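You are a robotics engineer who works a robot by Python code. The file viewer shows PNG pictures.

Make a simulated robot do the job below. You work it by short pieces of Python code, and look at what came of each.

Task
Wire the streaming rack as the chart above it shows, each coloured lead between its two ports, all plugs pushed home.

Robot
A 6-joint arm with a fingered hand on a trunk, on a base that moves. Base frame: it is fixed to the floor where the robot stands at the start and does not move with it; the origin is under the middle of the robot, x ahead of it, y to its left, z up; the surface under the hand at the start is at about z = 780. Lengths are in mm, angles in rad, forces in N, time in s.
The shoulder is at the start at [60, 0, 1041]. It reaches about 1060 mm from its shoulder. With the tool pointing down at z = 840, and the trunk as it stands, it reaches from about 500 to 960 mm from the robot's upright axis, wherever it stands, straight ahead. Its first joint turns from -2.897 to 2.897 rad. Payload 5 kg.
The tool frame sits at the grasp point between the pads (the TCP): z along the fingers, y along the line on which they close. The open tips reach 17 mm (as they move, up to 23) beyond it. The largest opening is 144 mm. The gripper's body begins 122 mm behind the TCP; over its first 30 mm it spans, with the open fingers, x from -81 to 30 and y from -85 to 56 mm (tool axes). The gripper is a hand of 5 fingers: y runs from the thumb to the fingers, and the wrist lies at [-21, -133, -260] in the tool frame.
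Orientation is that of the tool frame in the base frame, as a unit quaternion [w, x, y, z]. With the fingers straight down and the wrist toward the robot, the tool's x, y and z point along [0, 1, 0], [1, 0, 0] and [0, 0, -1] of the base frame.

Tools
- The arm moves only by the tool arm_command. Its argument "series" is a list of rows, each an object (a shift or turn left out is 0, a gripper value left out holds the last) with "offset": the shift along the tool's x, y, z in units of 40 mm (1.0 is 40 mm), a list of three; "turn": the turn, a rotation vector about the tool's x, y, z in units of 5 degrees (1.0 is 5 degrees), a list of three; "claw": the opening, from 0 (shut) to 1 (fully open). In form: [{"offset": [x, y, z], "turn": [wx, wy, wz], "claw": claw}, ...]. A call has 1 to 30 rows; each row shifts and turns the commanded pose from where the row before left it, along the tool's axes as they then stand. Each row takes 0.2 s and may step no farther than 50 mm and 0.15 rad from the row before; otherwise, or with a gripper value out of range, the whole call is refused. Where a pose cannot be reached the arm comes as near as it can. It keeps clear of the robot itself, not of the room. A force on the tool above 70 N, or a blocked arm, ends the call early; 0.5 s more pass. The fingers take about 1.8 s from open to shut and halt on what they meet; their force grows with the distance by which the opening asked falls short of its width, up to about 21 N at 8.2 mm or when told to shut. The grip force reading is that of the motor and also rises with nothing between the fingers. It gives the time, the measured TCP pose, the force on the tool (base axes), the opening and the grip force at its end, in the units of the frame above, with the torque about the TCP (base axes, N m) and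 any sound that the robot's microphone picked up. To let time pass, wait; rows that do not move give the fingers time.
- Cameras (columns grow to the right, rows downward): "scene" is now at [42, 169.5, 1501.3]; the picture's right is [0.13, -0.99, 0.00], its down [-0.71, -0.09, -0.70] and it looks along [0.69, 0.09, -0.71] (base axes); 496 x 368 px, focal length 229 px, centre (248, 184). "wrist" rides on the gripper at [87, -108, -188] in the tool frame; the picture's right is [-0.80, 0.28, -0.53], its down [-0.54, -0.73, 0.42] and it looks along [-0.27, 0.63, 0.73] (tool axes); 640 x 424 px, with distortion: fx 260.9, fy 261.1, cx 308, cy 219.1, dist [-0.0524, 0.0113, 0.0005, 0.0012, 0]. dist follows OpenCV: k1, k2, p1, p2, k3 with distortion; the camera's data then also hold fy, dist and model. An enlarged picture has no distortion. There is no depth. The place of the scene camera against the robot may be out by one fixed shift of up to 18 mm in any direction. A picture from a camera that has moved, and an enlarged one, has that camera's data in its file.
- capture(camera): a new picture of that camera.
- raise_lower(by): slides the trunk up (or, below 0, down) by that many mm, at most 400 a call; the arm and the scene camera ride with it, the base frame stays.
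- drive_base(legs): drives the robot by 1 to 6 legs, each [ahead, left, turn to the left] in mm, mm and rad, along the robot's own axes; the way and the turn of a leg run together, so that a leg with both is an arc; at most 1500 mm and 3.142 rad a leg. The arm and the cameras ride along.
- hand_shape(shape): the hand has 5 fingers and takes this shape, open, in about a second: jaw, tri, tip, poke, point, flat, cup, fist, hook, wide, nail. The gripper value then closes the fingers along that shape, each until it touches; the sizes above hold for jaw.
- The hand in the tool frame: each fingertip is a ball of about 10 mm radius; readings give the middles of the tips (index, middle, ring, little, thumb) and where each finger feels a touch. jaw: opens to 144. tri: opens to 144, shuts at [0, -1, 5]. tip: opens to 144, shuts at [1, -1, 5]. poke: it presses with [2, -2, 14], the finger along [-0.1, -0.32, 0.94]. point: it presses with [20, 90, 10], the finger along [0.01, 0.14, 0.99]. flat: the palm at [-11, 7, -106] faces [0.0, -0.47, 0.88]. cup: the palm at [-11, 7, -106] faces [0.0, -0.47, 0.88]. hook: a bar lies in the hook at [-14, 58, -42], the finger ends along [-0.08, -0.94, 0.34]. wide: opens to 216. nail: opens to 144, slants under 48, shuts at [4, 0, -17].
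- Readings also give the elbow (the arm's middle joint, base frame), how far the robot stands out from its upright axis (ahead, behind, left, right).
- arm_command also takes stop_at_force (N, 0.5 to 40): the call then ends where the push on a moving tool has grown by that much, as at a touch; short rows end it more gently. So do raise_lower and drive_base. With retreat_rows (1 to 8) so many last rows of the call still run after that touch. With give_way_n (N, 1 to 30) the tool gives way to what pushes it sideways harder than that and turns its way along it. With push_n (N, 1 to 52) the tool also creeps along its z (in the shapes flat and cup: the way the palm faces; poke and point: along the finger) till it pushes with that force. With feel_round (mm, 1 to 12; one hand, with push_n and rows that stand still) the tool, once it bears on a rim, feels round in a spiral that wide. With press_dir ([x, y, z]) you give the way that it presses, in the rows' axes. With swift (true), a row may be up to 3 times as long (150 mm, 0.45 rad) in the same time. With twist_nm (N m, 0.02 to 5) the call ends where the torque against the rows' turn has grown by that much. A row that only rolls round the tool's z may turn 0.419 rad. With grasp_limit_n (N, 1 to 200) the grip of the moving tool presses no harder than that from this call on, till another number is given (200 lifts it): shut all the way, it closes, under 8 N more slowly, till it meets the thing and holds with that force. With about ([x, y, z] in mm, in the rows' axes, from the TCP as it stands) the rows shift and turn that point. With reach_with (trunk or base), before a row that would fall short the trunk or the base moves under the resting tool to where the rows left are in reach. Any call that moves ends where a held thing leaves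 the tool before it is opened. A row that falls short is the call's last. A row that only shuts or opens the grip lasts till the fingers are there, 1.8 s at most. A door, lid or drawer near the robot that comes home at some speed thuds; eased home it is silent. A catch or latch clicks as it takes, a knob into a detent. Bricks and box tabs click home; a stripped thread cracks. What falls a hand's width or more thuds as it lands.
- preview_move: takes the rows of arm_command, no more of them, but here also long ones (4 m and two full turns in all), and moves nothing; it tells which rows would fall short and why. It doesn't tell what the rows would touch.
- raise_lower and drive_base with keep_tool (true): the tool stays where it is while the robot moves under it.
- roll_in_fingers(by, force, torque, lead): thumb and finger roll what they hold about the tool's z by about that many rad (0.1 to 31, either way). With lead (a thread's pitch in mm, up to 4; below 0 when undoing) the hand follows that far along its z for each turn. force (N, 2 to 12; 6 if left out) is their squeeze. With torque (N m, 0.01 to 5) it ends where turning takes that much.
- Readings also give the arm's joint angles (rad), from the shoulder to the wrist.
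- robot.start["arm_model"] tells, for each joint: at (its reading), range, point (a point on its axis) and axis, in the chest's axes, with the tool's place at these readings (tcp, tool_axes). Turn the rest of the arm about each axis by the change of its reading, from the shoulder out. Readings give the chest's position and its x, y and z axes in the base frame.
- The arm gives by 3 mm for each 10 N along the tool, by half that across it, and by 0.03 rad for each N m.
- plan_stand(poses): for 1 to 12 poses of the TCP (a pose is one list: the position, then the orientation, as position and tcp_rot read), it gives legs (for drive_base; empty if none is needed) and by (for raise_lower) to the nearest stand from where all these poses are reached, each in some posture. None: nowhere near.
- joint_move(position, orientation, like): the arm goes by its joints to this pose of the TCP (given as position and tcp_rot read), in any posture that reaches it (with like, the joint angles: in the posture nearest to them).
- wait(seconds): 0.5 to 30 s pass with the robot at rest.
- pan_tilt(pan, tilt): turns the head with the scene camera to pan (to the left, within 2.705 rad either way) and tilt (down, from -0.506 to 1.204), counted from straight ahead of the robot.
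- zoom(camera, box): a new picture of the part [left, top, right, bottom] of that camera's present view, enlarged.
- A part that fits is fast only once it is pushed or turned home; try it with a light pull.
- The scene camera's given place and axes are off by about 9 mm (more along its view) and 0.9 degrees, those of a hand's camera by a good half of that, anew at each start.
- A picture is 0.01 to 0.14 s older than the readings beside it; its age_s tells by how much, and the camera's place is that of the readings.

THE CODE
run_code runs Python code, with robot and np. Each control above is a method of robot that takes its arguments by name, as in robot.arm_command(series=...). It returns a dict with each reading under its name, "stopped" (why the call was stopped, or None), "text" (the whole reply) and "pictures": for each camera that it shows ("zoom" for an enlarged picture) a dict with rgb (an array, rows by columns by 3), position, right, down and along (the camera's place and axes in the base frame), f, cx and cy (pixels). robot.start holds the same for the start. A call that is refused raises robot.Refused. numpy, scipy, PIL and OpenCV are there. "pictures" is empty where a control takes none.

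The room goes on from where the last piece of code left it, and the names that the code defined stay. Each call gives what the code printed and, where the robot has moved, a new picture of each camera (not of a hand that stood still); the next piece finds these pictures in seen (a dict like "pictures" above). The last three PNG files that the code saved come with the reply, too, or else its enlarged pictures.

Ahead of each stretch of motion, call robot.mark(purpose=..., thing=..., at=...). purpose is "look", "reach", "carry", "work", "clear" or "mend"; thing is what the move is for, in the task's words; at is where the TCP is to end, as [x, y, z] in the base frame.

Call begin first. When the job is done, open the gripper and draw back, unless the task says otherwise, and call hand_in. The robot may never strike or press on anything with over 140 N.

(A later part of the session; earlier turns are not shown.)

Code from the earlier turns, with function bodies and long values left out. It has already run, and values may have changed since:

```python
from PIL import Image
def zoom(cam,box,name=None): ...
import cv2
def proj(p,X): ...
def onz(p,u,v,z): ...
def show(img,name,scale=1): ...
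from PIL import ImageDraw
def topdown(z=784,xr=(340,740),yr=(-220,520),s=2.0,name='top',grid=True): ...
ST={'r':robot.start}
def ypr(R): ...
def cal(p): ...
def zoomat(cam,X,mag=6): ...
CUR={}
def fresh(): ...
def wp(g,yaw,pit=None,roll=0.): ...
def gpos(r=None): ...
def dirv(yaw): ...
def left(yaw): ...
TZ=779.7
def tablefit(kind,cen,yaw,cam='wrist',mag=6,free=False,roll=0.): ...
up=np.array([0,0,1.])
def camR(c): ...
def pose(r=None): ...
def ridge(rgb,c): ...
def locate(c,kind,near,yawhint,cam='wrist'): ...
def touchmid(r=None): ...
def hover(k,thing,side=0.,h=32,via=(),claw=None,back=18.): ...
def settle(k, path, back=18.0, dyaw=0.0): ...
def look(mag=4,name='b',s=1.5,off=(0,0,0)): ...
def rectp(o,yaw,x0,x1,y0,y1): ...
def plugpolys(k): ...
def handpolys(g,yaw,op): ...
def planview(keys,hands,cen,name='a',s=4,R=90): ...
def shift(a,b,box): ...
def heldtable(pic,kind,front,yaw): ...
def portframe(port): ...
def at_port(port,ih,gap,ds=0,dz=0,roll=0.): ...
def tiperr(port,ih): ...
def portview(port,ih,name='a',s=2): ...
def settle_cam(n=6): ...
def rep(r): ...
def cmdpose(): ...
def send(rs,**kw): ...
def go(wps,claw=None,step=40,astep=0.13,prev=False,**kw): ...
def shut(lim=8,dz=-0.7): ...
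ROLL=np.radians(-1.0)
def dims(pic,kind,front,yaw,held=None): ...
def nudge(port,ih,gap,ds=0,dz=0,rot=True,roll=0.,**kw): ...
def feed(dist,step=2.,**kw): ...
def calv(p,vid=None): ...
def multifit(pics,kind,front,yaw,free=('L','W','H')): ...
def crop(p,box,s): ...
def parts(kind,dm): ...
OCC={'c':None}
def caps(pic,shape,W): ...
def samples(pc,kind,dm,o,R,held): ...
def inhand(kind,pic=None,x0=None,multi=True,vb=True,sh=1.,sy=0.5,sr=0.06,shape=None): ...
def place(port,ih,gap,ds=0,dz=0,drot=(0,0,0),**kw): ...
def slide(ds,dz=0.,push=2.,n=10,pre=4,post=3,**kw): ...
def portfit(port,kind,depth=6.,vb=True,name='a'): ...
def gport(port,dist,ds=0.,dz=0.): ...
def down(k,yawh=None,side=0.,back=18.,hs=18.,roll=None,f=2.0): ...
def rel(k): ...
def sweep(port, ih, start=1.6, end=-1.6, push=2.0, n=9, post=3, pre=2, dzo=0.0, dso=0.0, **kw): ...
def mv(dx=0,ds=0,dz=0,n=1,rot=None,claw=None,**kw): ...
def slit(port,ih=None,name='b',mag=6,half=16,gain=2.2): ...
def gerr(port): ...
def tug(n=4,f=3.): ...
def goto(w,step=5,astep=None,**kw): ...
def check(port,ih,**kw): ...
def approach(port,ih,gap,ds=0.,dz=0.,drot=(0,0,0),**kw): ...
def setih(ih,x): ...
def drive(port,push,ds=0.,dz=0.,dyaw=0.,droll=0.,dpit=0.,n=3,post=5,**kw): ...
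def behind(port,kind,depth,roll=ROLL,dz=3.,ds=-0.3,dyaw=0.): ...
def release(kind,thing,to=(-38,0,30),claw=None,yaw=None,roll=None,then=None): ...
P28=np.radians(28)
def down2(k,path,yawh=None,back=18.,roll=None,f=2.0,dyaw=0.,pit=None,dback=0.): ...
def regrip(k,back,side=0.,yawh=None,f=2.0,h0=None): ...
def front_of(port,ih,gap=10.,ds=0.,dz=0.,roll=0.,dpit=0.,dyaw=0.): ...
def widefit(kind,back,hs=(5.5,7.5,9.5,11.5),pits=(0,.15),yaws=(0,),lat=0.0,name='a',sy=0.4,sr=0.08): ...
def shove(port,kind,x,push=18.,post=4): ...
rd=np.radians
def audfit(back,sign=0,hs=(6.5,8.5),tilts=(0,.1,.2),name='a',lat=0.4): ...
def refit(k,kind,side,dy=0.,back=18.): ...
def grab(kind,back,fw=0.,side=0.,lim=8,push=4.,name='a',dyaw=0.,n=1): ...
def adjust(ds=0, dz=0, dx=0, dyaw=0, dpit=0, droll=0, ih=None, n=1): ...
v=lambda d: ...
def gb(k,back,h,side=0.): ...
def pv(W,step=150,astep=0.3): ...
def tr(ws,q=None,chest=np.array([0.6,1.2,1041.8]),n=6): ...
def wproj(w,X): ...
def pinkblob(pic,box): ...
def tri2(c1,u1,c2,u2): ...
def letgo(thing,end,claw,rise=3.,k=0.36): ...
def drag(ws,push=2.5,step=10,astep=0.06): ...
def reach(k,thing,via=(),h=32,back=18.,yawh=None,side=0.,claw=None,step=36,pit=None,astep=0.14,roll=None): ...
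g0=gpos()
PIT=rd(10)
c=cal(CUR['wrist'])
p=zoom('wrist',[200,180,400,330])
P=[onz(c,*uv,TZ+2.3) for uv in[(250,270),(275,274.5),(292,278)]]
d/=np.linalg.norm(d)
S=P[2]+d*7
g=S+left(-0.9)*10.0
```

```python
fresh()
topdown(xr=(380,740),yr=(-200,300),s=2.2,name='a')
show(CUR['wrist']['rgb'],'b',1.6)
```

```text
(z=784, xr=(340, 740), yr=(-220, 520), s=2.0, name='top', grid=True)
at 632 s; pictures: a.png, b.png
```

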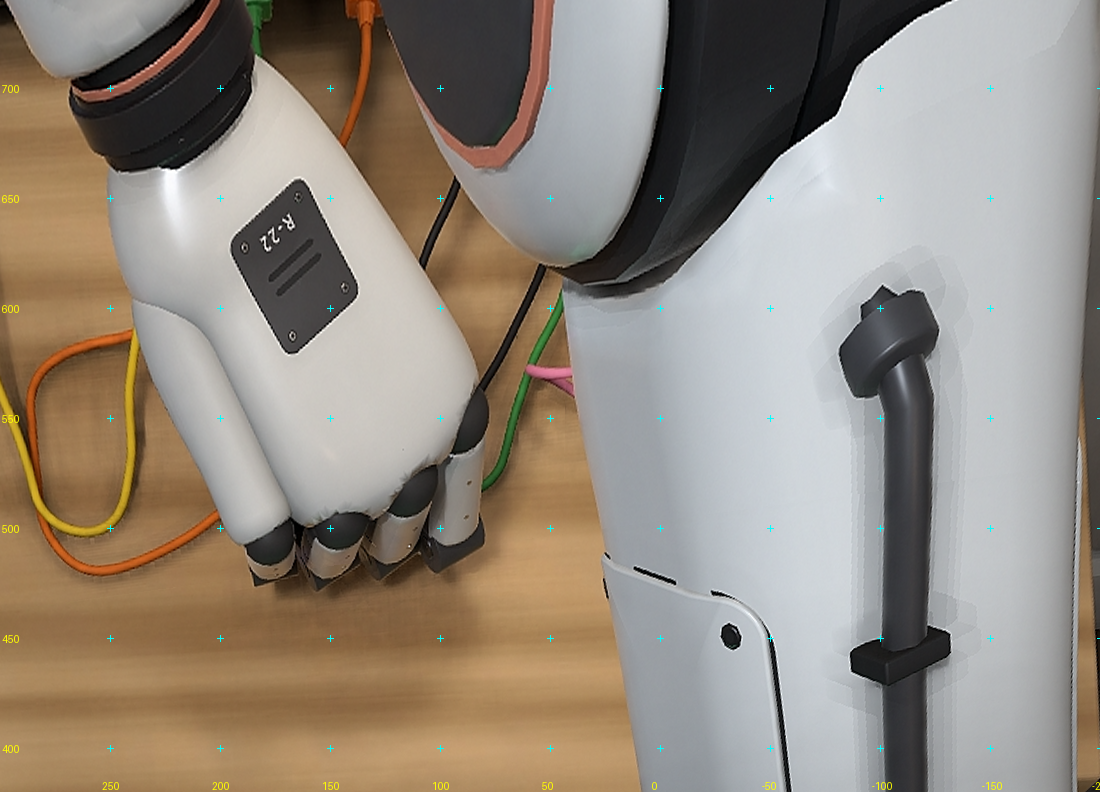

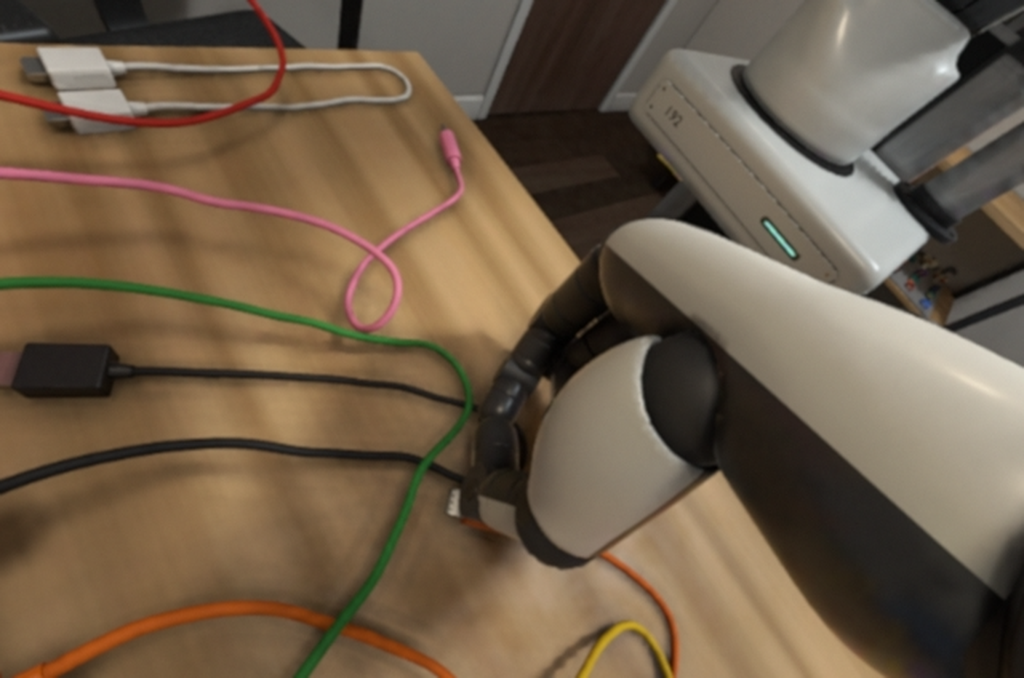

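```python
ge=gpos()+62*np.array([-0.75,0.66,0])
robot.mark(purpose='work',thing='black lead',at=[float(x) for x in wp(ge,-0.9,PIT,roll=rd(4))[0]])
r=drag([wp(ge,-0.9,PIT,roll=rd(4))],push=2.0)
print(gpos(),ST['r']['contact_force'])
fresh()
show(CUR['wrist']['rgb'],'b',1.6)
topdown(xr=(380,740),yr=(-200,300),s=2.2,name='a')
```

```text
t 634.2 G [472.2 171.5 792.7] yaw -0.896 pitch 10.4 roll 4.0 F [2.4, -2.0, 1.7] open 0.0 grip 10.6  (1) err 
[472.2  171.53 792.7 ] [2.4, -2.0, 1.7]
at 634 s; pictures: scene, wrist, b.png, a.png
```

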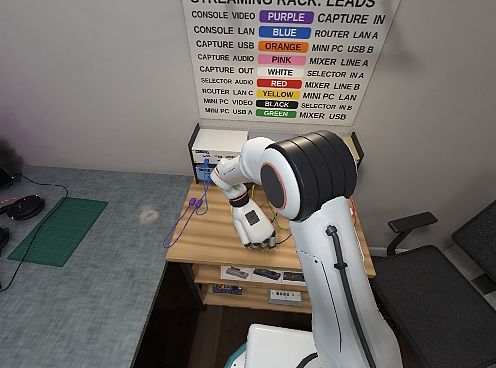

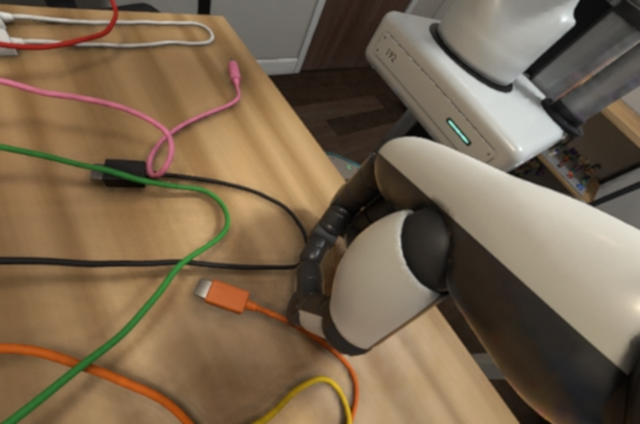

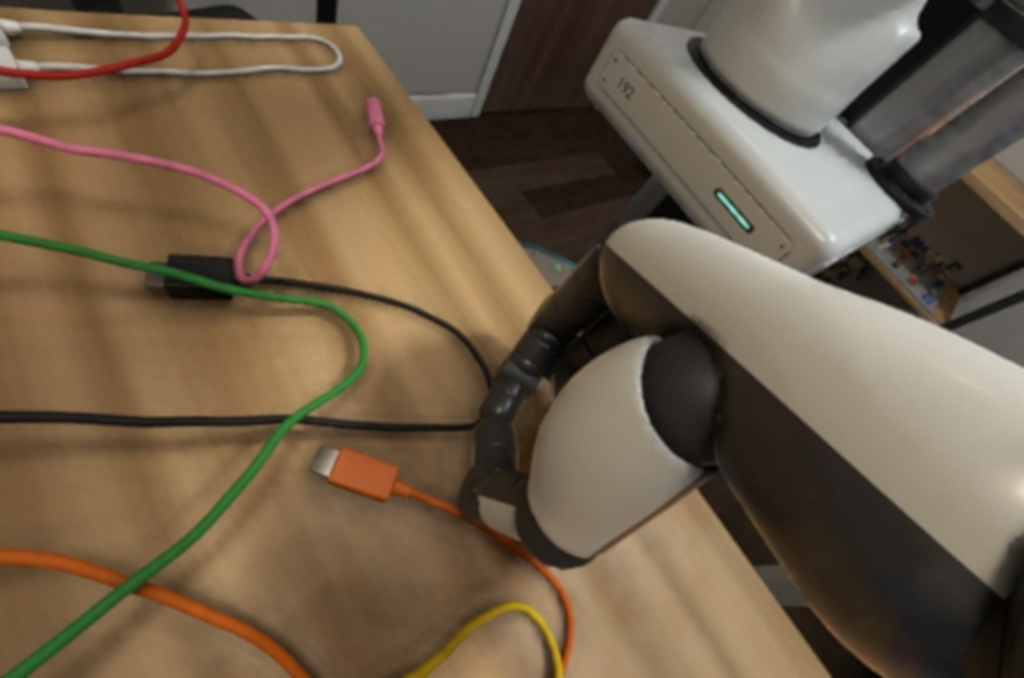

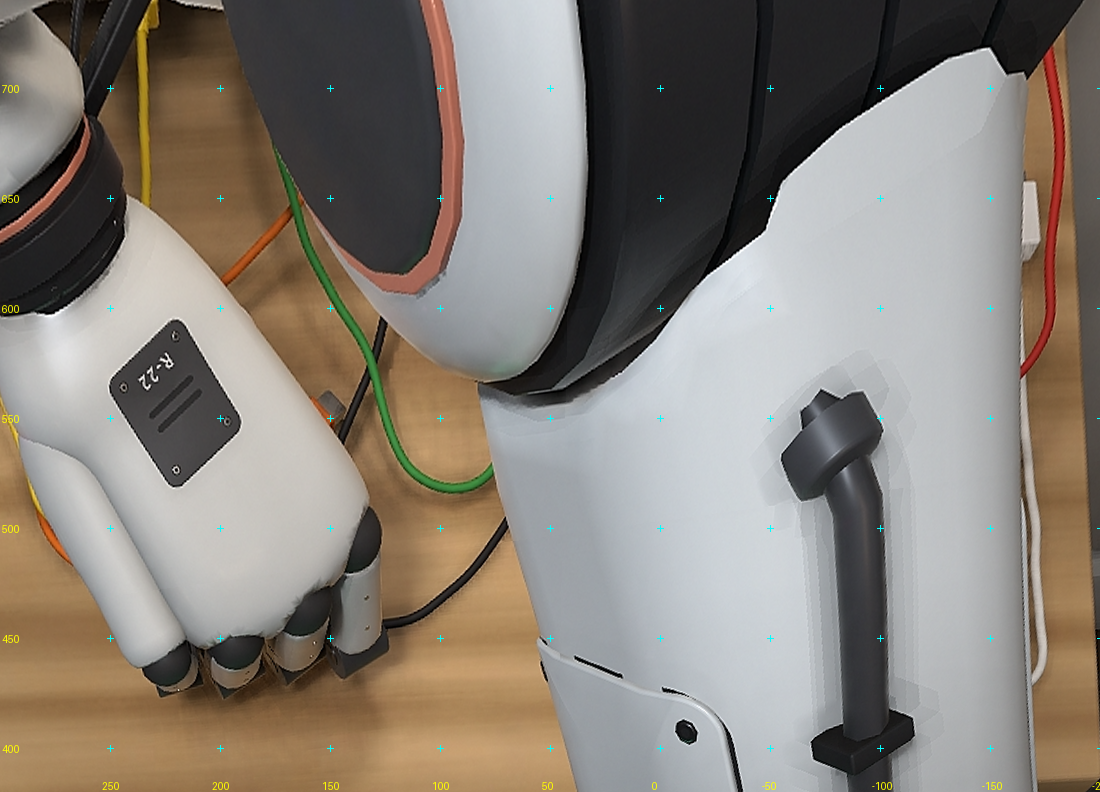

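```python
pc=cal(CUR['wrist'])
for u,v in [(100,173),(125,173),(148,172),(170,175),(220,183),(280,205),(305,240)]:
    print((u,v),onz(pc,u,v,TZ+4))
OCC['c']=None
c=onz(pc,125,173,TZ+8)
k2=tablefit('hdmi',c[:2],-0.3)
show(np.array(k2['im']),'a',1.2)
p=zoomat('wrist',c+[-20,10,0],3);show(p['rgb'],'b',1.6)
print(pc['position'])
```

```text
(100, 173) [588.54  33.95 783.7 ]
(125, 173) [572.47  38.81 783.7 ]
(148, 172) [556.56  42.54 783.7 ]
(170, 175) [541.73  50.2  783.7 ]
(220, 183) [506.02  69.98 783.7 ]
(280, 205) [464.55 108.62 783.7 ]
(305, 240) [460.32 148.51 783.7 ]
hdmi front [585.29  36.34 785.63] yaw -0.355 pitch 0.2 roll -0.0 good 0.83
[574.62 193.21 983.2 ]
at 634 s; pictures: a.png, b.png
```

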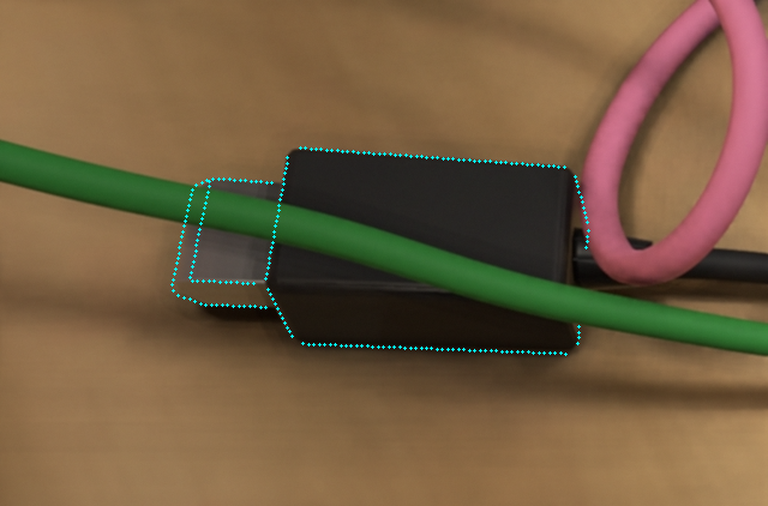

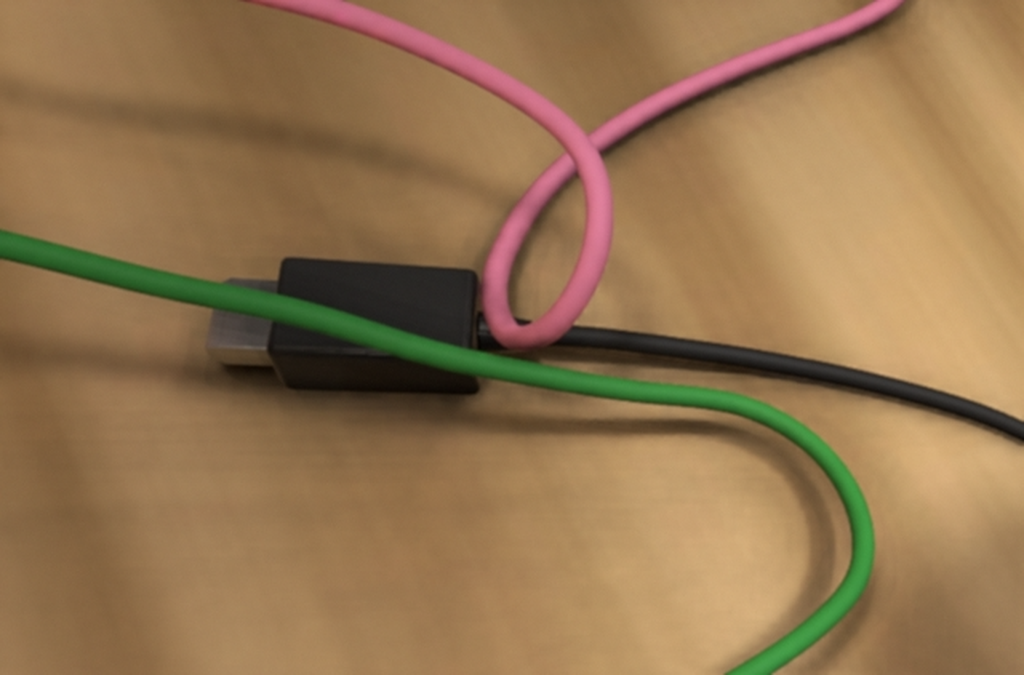

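```python
def flat(cam,xr,yr,z,s=5,name='a',mag=None):
    c=np.array([np.mean(xr),np.mean(yr),z]);pic=zoomat(cam,c,mag) if mag else CUR[cam];pc=cal(pic)
    W=int((yr[1]-yr[0])*s);H=int((xr[1]-xr[0])*s)
    yy,xx=np.meshgrid(yr[1]-np.arange(W)/s,xr[1]-np.arange(H)/s)
    X=np.stack([xx.ravel(),yy.ravel(),np.full(xx.size,z)],1)
    m=proj(pc,X).reshape(H,W,2).astype(np.float32)
    im=Image.fromarray(cv2.remap(pic['rgb'],m[...,0],m[...,1],cv2.INTER_CUBIC));d=ImageDraw.Draw(im)
    st=20
    for gx in range(int(np.ceil(xr[0]/st)*st),int(xr[1]),st):
        d.text((2,(xr[1]-gx)*s-5),str(gx),fill=(255,255,0))
        for gy in range(int(np.ceil(yr[0]/st)*st),int(yr[1]),st):
            a,bb=(yr[1]-gy)*s,(xr[1]-gx)*s;d.line([a-3,bb,a+3,bb],fill=(0,255,255));d.line([a,bb-3,a,bb+3],fill=(0,255,255))
    for gy in range(int(np.ceil(yr[0]/st)*st),int(yr[1]),st): d.text(((yr[1]-gy)*s-8,H-12),str(gy),fill=(255,255,0))
    im.save(name+'.png')
flat('wrist',(380,620),(-100,200),TZ+2,s=3.6,name='a')
```

```text
at 634 s; pictures: a.png
```

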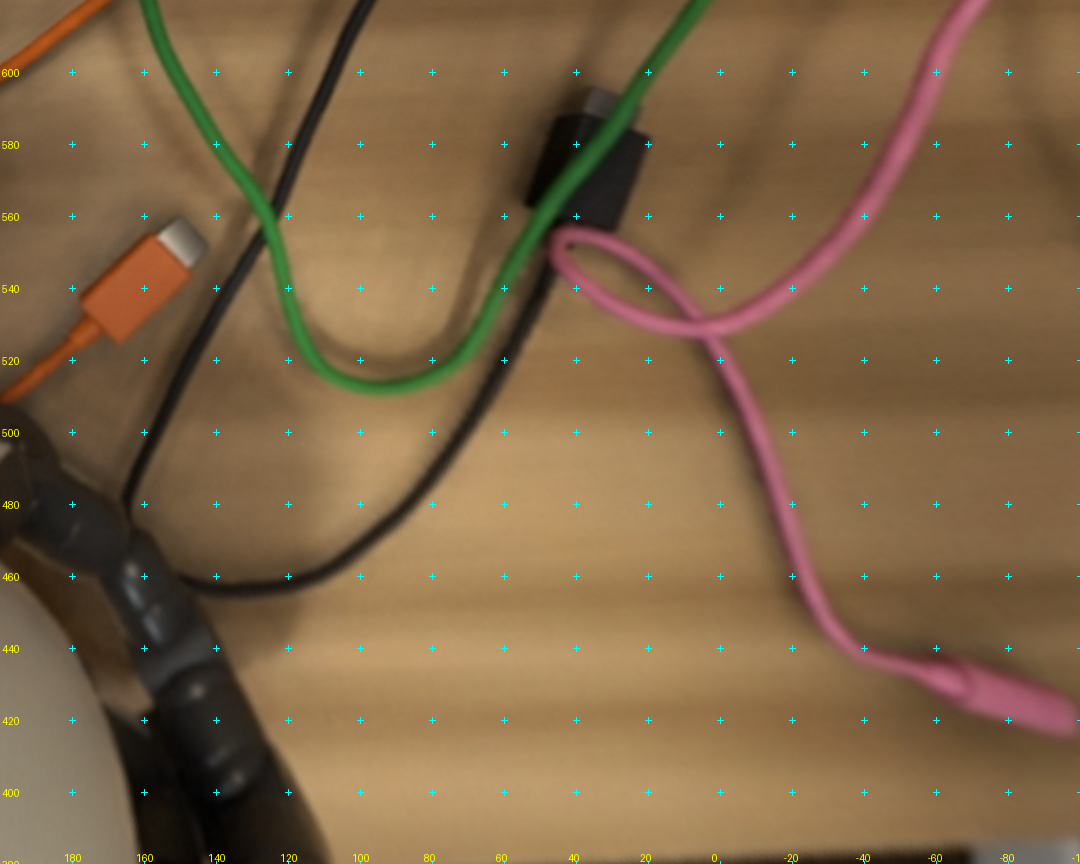

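```python
yw=-0.25;tp=np.array([494,74.5,TZ]);gt=tp+10.9*left(yw)
robot.mark(purpose='reach',thing='black lead',at=[float(x) for x in wp(gt+up*13,yw,PIT,roll=rd(4))[0]])
ST['cmd']=None;g0=gpos()
r=go([wp(g0+[1,-3,16],-0.88,PIT,roll=rd(4)),wp((g0+gt)/2*[1,1,0]+up*(TZ+36),-0.55,PIT,roll=rd(4)),wp(gt+up*23,yw,PIT,roll=rd(4))],step=20,astep=0.12)
print(ST['r']['fingertips'][0],ST['r']['fingertips'][4])
fresh();flat('wrist',(380,620),(-100,200),TZ+2,s=3.6,name='a');look(4,'b',1.4)
```

```text
t 636.8 G [496.7  82.4 801.7] yaw -0.252 pitch 10.2 roll 4.4 F [-0.1, -0.1, -0.6] open 0.0 grip 10.8  (1) err [ 0.  -2.5 -1. ]
[5.9, 5.4, -15.8] [3.5, -10.2, -17.6]
at 637 s; pictures: scene, wrist, a.png, b.png
```

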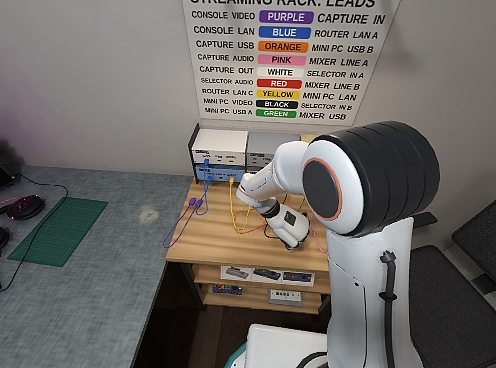

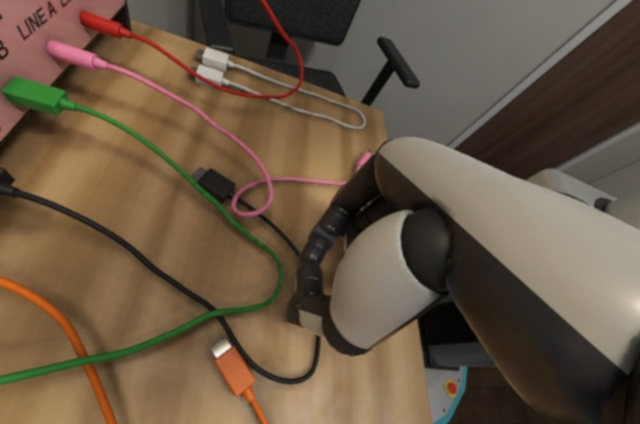

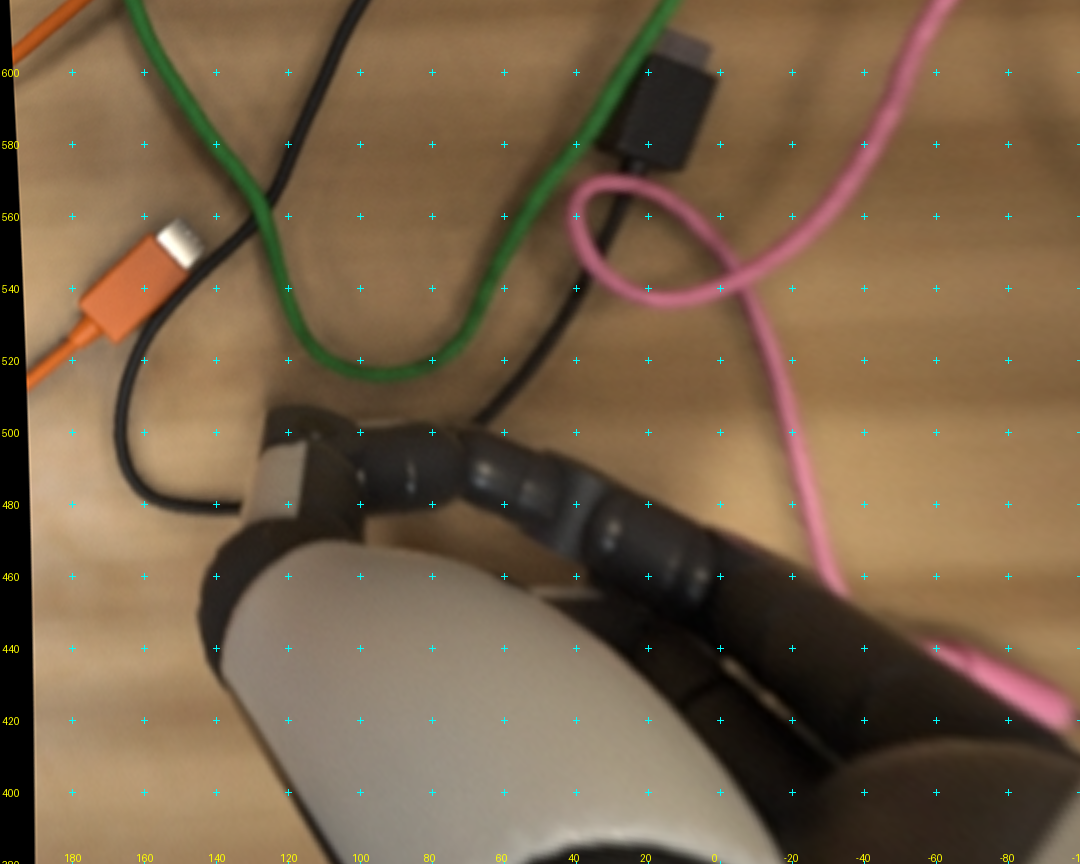

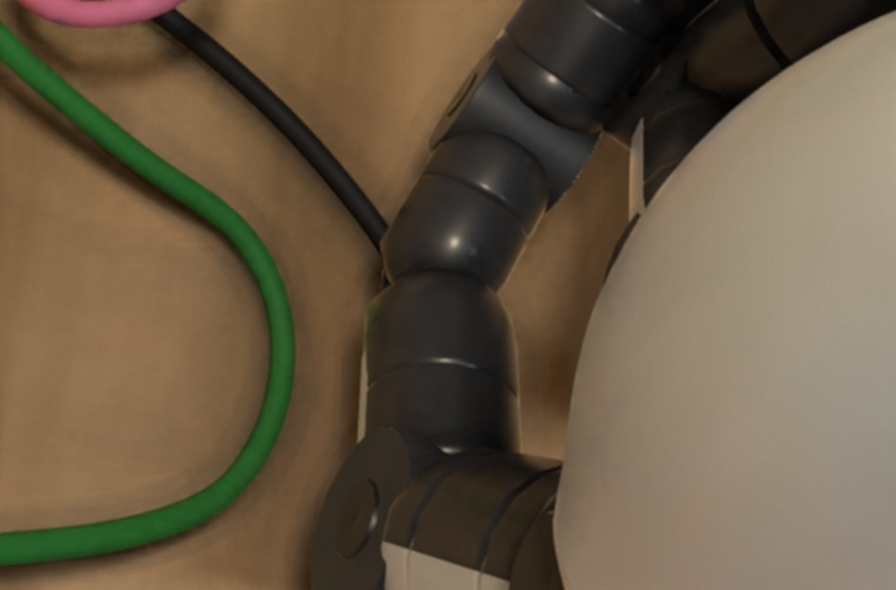

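```python
tp=np.array([497.5,74.,TZ]);gt=tp+10.9*left(yw)
r=go([wp(gt+up*17,yw,PIT,roll=rd(4)),wp(gt+up*10,yw,PIT,roll=rd(4))],step=4.5,stop_at_force=1.2)
print(gpos()[2]-TZ)
ge=gpos()+np.array([-55,0,0])
robot.mark(purpose='work',thing='black lead',at=[float(x) for x in wp(ge+[-40,-5,0],yw,PIT,roll=rd(4))[0]])
r=drag([wp(ge,yw,PIT,roll=rd(4))],push=2.0)
fresh();flat('wrist',(380,620),(-100,200),TZ+2,s=3.6,name='a')
```

```text
t 638.4 G [502.2  82.3 793.7] yaw -0.254 pitch 10.2 roll 4.3 F [0.2, 0.5, 2.4] open 0.0 grip 11.0 STOP (1) err 
   > stopped in row 5: the force on the tool changed by as much as was asked
13.962382780025678
t 640.2 G [445.6  84.2 792.8] yaw -0.251 pitch 9.7 roll 4.0 F [1.5, 0.0, 2.2] open 0.0 grip 11.0  (2) err
at 641 s; pictures: scene, wrist, a.png
```

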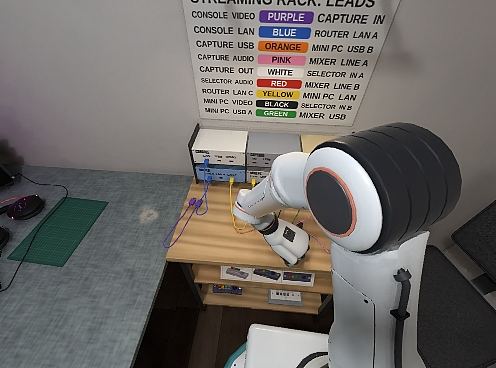

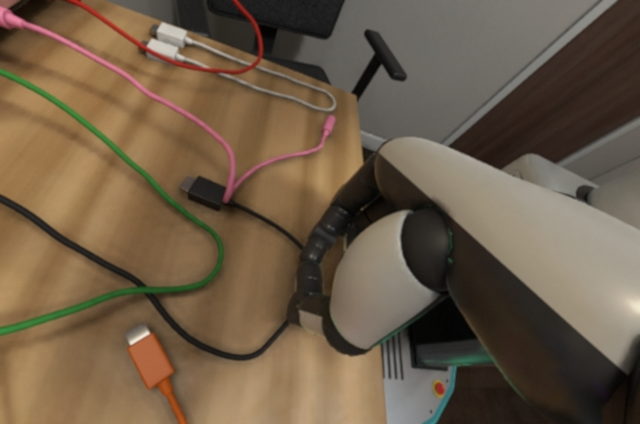

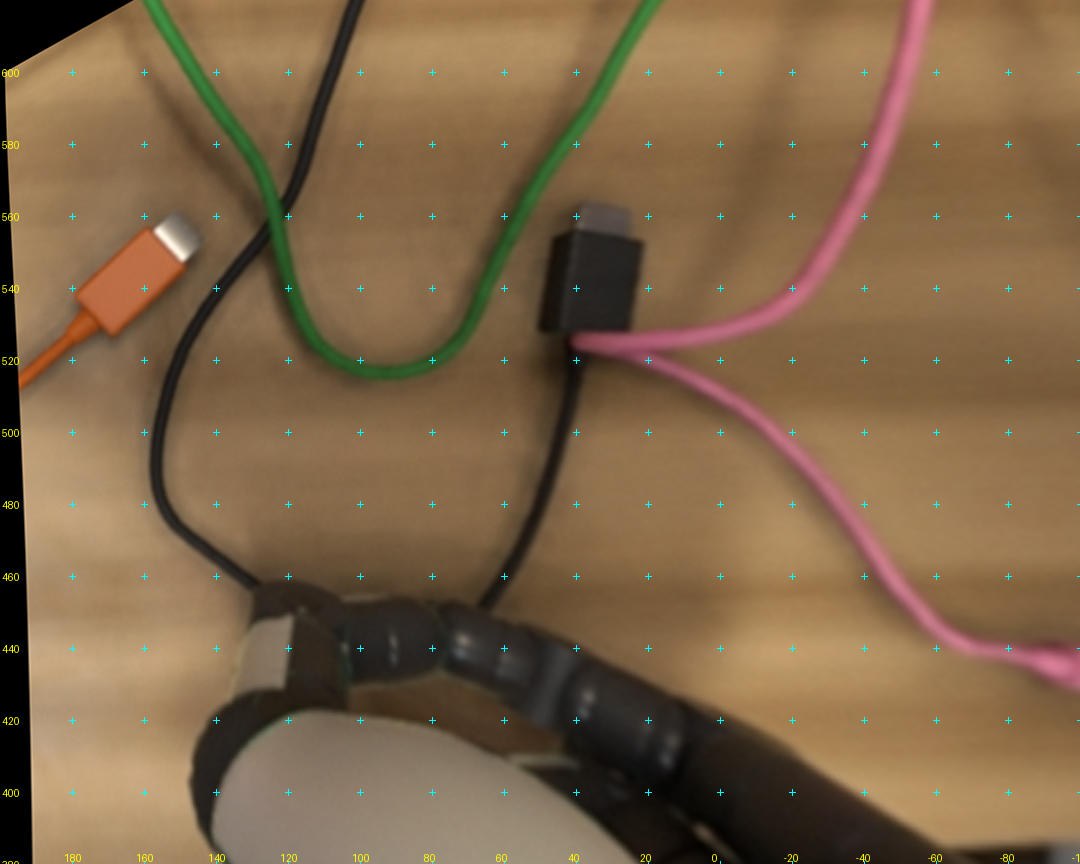

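```python
ge=gpos()+np.array([-46,6,0])
r=drag([wp(ge,yw,PIT,roll=rd(4))],push=2.0)
fresh();flat('wrist',(380,620),(-140,200),TZ+2,s=3.2,name='a')
p=zoomat('wrist',[510,35,790],4);show(p['rgb'],'b',1.4)
```

```text
t 642.1 G [400.2  88.4 792.7] yaw -0.250 pitch 10.0 roll 3.9 F [1.5, -0.3, 1.8] open 0.0 grip 11.3  (1) err
at 642 s; pictures: scene, wrist, a.png, b.png
```

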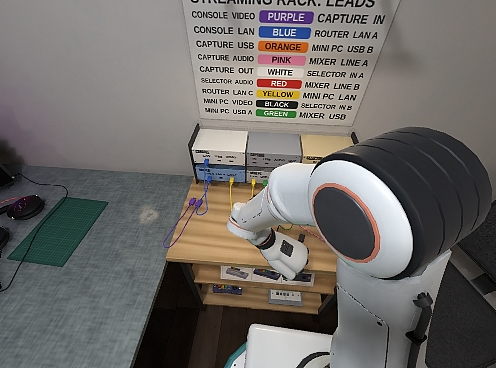

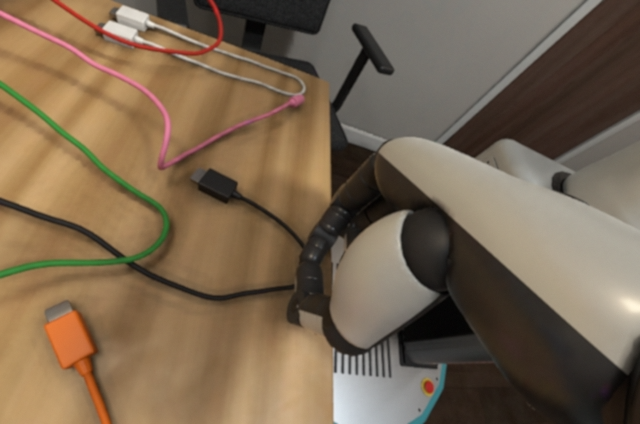

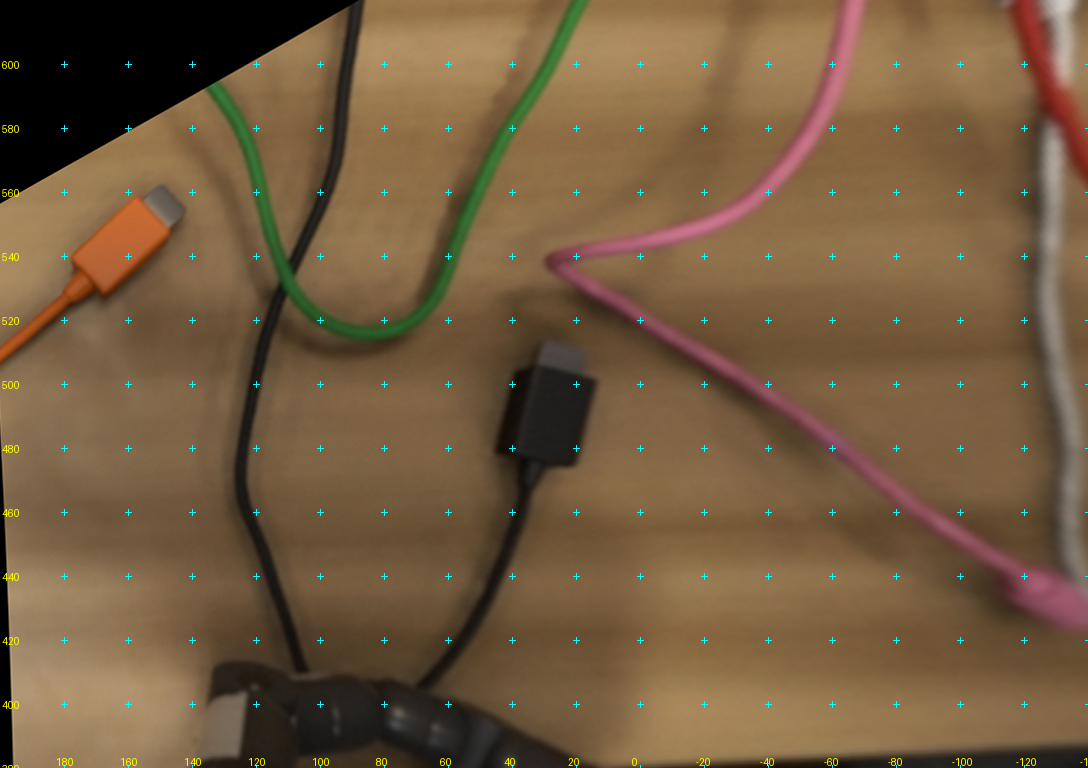

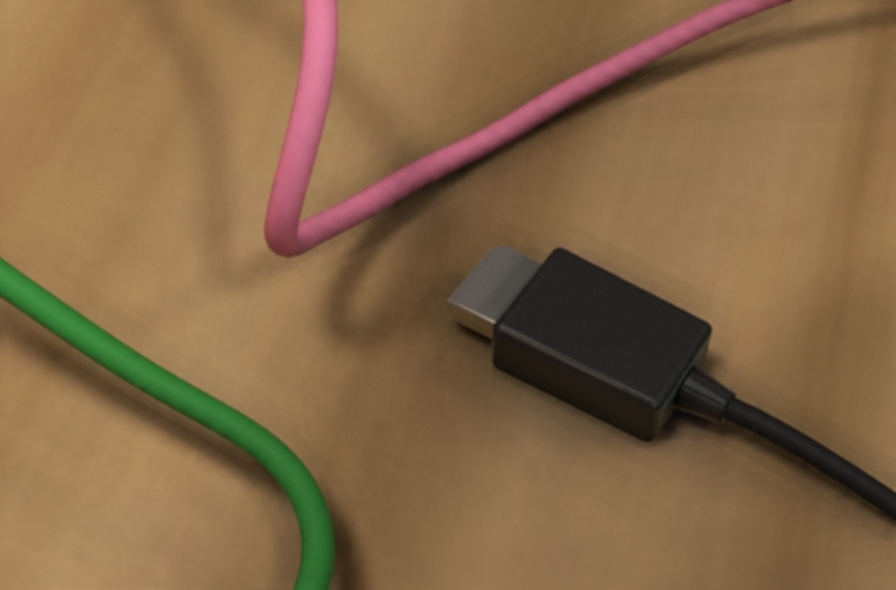

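```python
OCC['c']=None
k=tablefit('hdmi',(490,33),-0.25)
ST['cmd']=None;g0=gpos();PIT=P28
via=[wp(g0+[1,-1,12],-0.25,rd(12),roll=rd(3)),wp(g0+[40,-22,40],-0.3,rd(22),roll=rd(1))]
print(np.degrees(ROLL))
k=reach(k,'black lead, selector end',via=via,h=36,back=24.,yawh=k['yaw']-0.13,step=24,astep=0.12)
flat('wrist',(380,620),(-140,200),TZ+2,s=3.2,name='b')
```

```text
hdmi front [502.28  29.51 785.42] yaw -0.241 pitch 0.7 roll 0.0 good 0.86
-1.0
t 644.2 G [478.8  37.3 813.8] yaw -0.370 pitch 27.8 roll -1.1 F [-0.5, -0.4, 0.0] open 30.5 grip 0.1  (1) err [-0.3  2.  -1.9]
hdmi front [501.    32.75 785.7 ] yaw -0.412 pitch -0.1 roll -0.0 good 0.21
G vs plug: back 22.2 left -4.8 dyaw 0.042
at 644 s; pictures: scene, wrist, a.png, b.png
```

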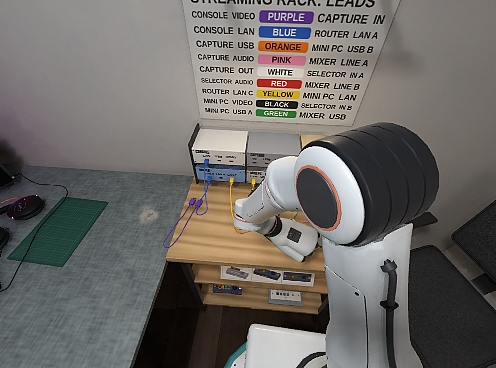

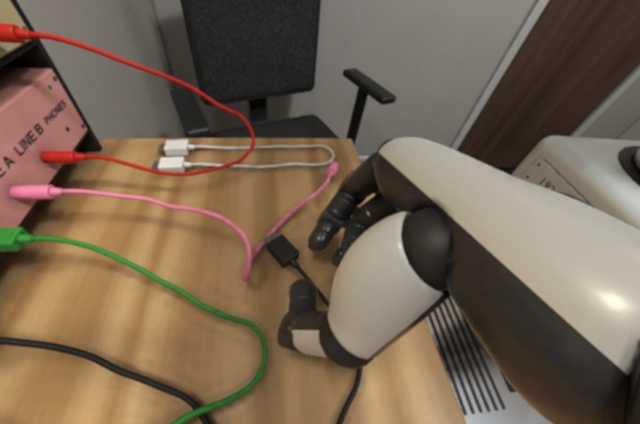

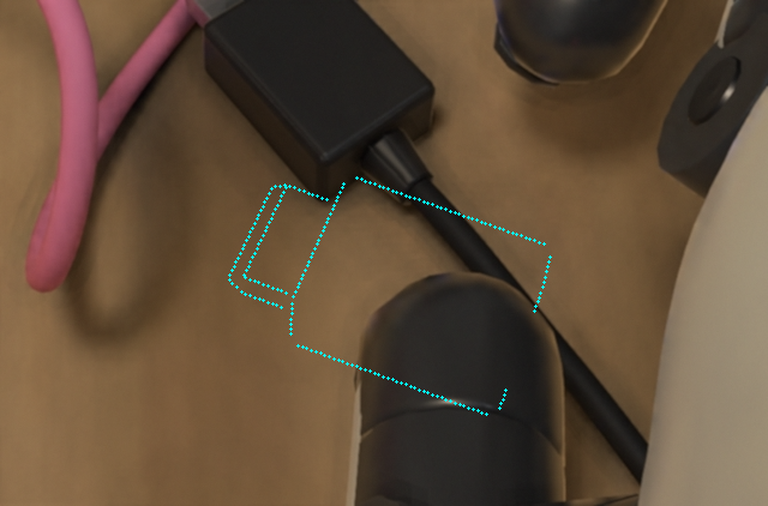

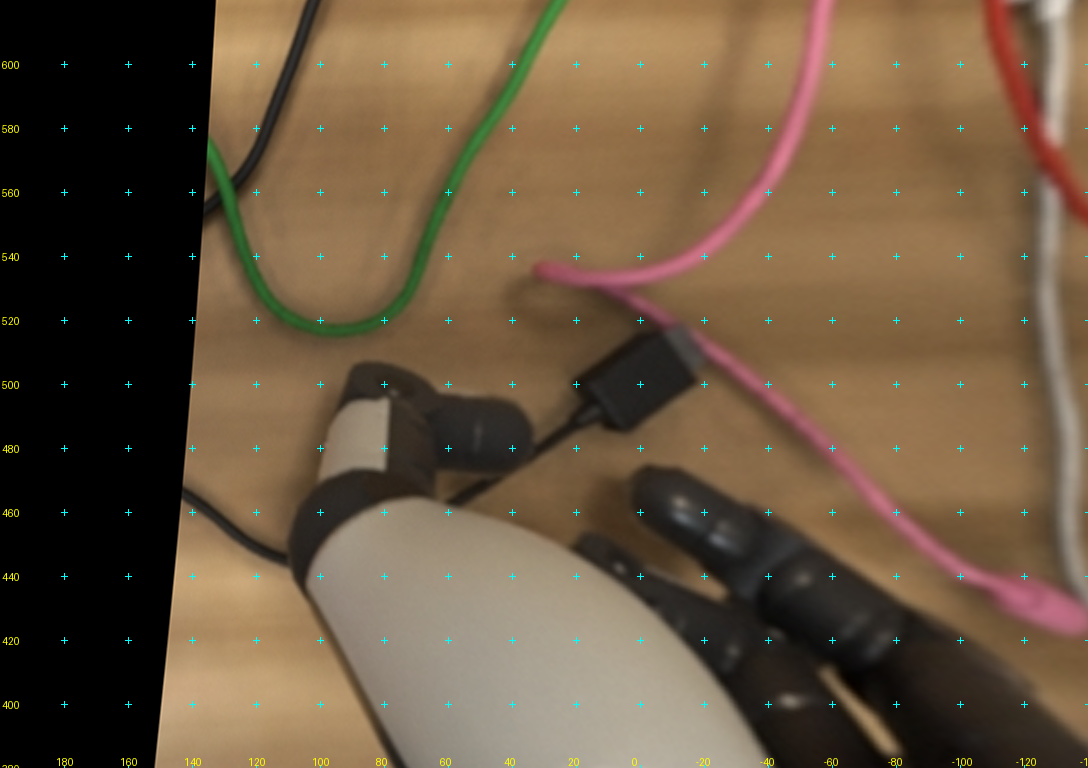

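```python
OCC['c']=None
k=tablefit('hdmi',(501,4),-0.95);show(np.array(k['im']),'a',1.2)
yh=k['yaw']-0.13
pv([wp(gb(k,24,26),yh,PIT,ROLL),wp(gb(k,24,8),yh,PIT,ROLL)])
```

```text
hdmi front [508.54  -5.8  785.59] yaw -0.943 pitch 0.8 roll -0.0 good 0.87
4 every row is in reach
at 644 s; pictures: scene, wrist, a.png
```

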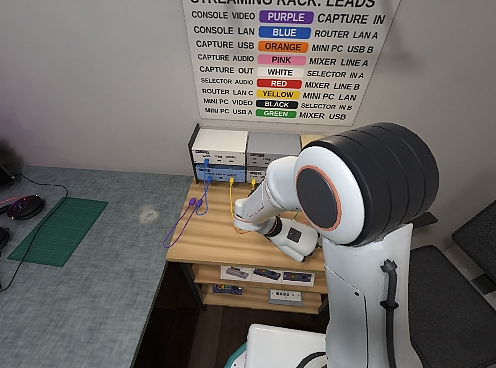

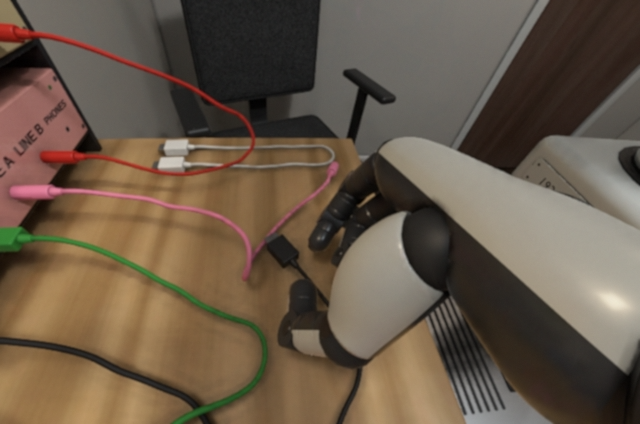

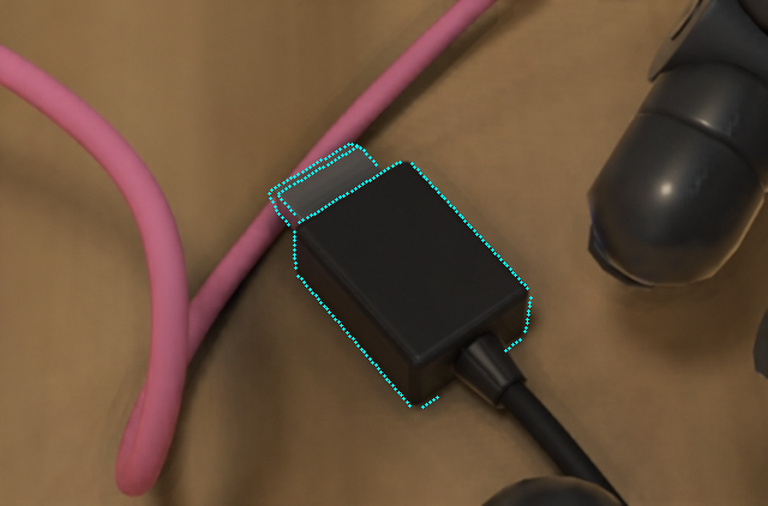

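```python
yh=k['yaw']-0.09
robot.mark(purpose='reach',thing='black lead, selector end',at=[float(x) for x in wp(gb(k,22.5,9),yh,PIT,ROLL)[0]])
go([wp(gb(k,22.5,27),yh,PIT,ROLL)],step=20,astep=0.12)
fresh();OCC['c']=None;k=tablefit('hdmi',k['front']-14*dirv(k['yaw']),k['yaw']);rel(k)
down2(k,[(0,19)],yawh=yh,back=22.5)
k=refit(k,'hdmi',0,dy=0.09,back=22.5)
```

```text
t 645.9 G [495.4  12.5 803.7] yaw -1.033 pitch 28.2 roll -1.1 F [0.5, 0.3, 0.0] open 30.5 grip 0.1  (1) err [ 0.1  0.1 -2.9]
hdmi front [509.3   -6.73 785.62] yaw -0.946 pitch -0.1 roll -0.0 good 0.59
G vs plug: back 23.7 left 0.0 dyaw -0.087
t 647.7 G [495.   14.4 791.2] yaw -1.031 pitch 28.2 roll -1.0 F [-0.7, -0.1, 0.3] open 30.6 grip 0.0 STOP (1) err 
   > touch: [-, -, -, -, [-4.0, -29.3, -7.0]]
   > stopped in row 6: the force on the tool changed by as much as was asked
height 11.5
hdmi front [506.99  -5.21 785.29] yaw -0.946 pitch -0.2 roll 0.0 good 0.83
G vs plug: back 22.9 left 1.7 dyaw -0.085
at 648 s; pictures: scene, wrist, a.png
```

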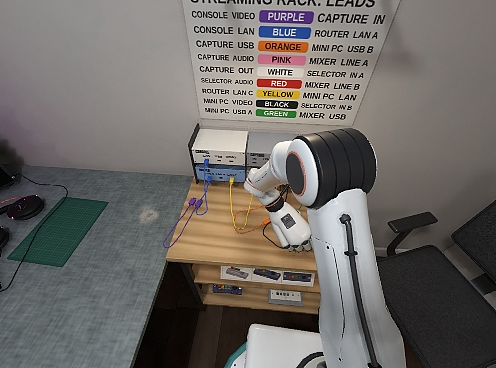

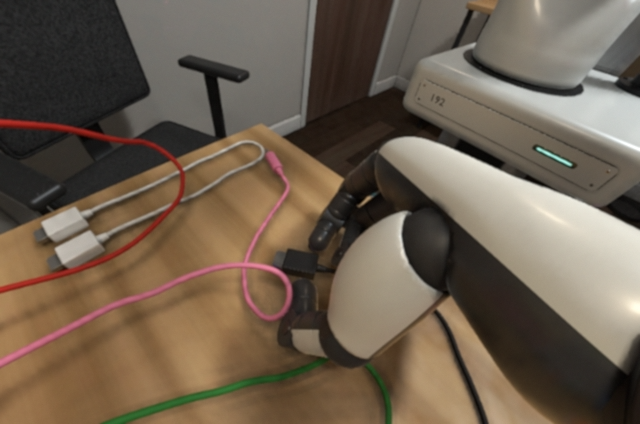

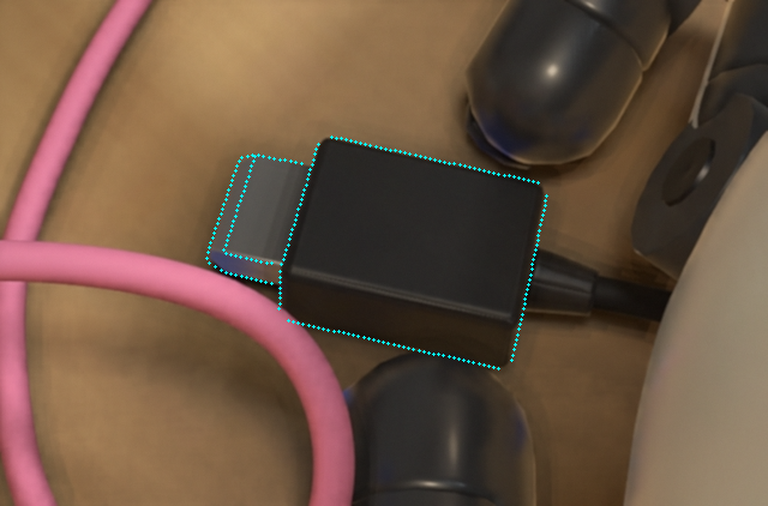

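```python
ih=grab('hdmi',22.5,fw=0.5,side=-1.5,lim=12,push=3.5)
```

```text
t 650.4 G [495.6  13.3 791.5] yaw -1.030 pitch 28.1 roll -0.9 F [-0.3, 0.4, 3.6] open 14.2 grip 11.7  (1) err 
   > mean force: [0.66, 0.56, 2.7]
   > touch: [[2.9, 8.3, -14.7], -, -, -, [2.7, -15.1, -14.7]]
height 11.8 [4.7, 15.1, -15.6] [2.8, -21.1, -17.9]
inhand [-22.31  -0.69   5.94] deg [ 4.63 -0.35  1.38] good 0.70
at 650 s; pictures: scene, wrist, a.png
```

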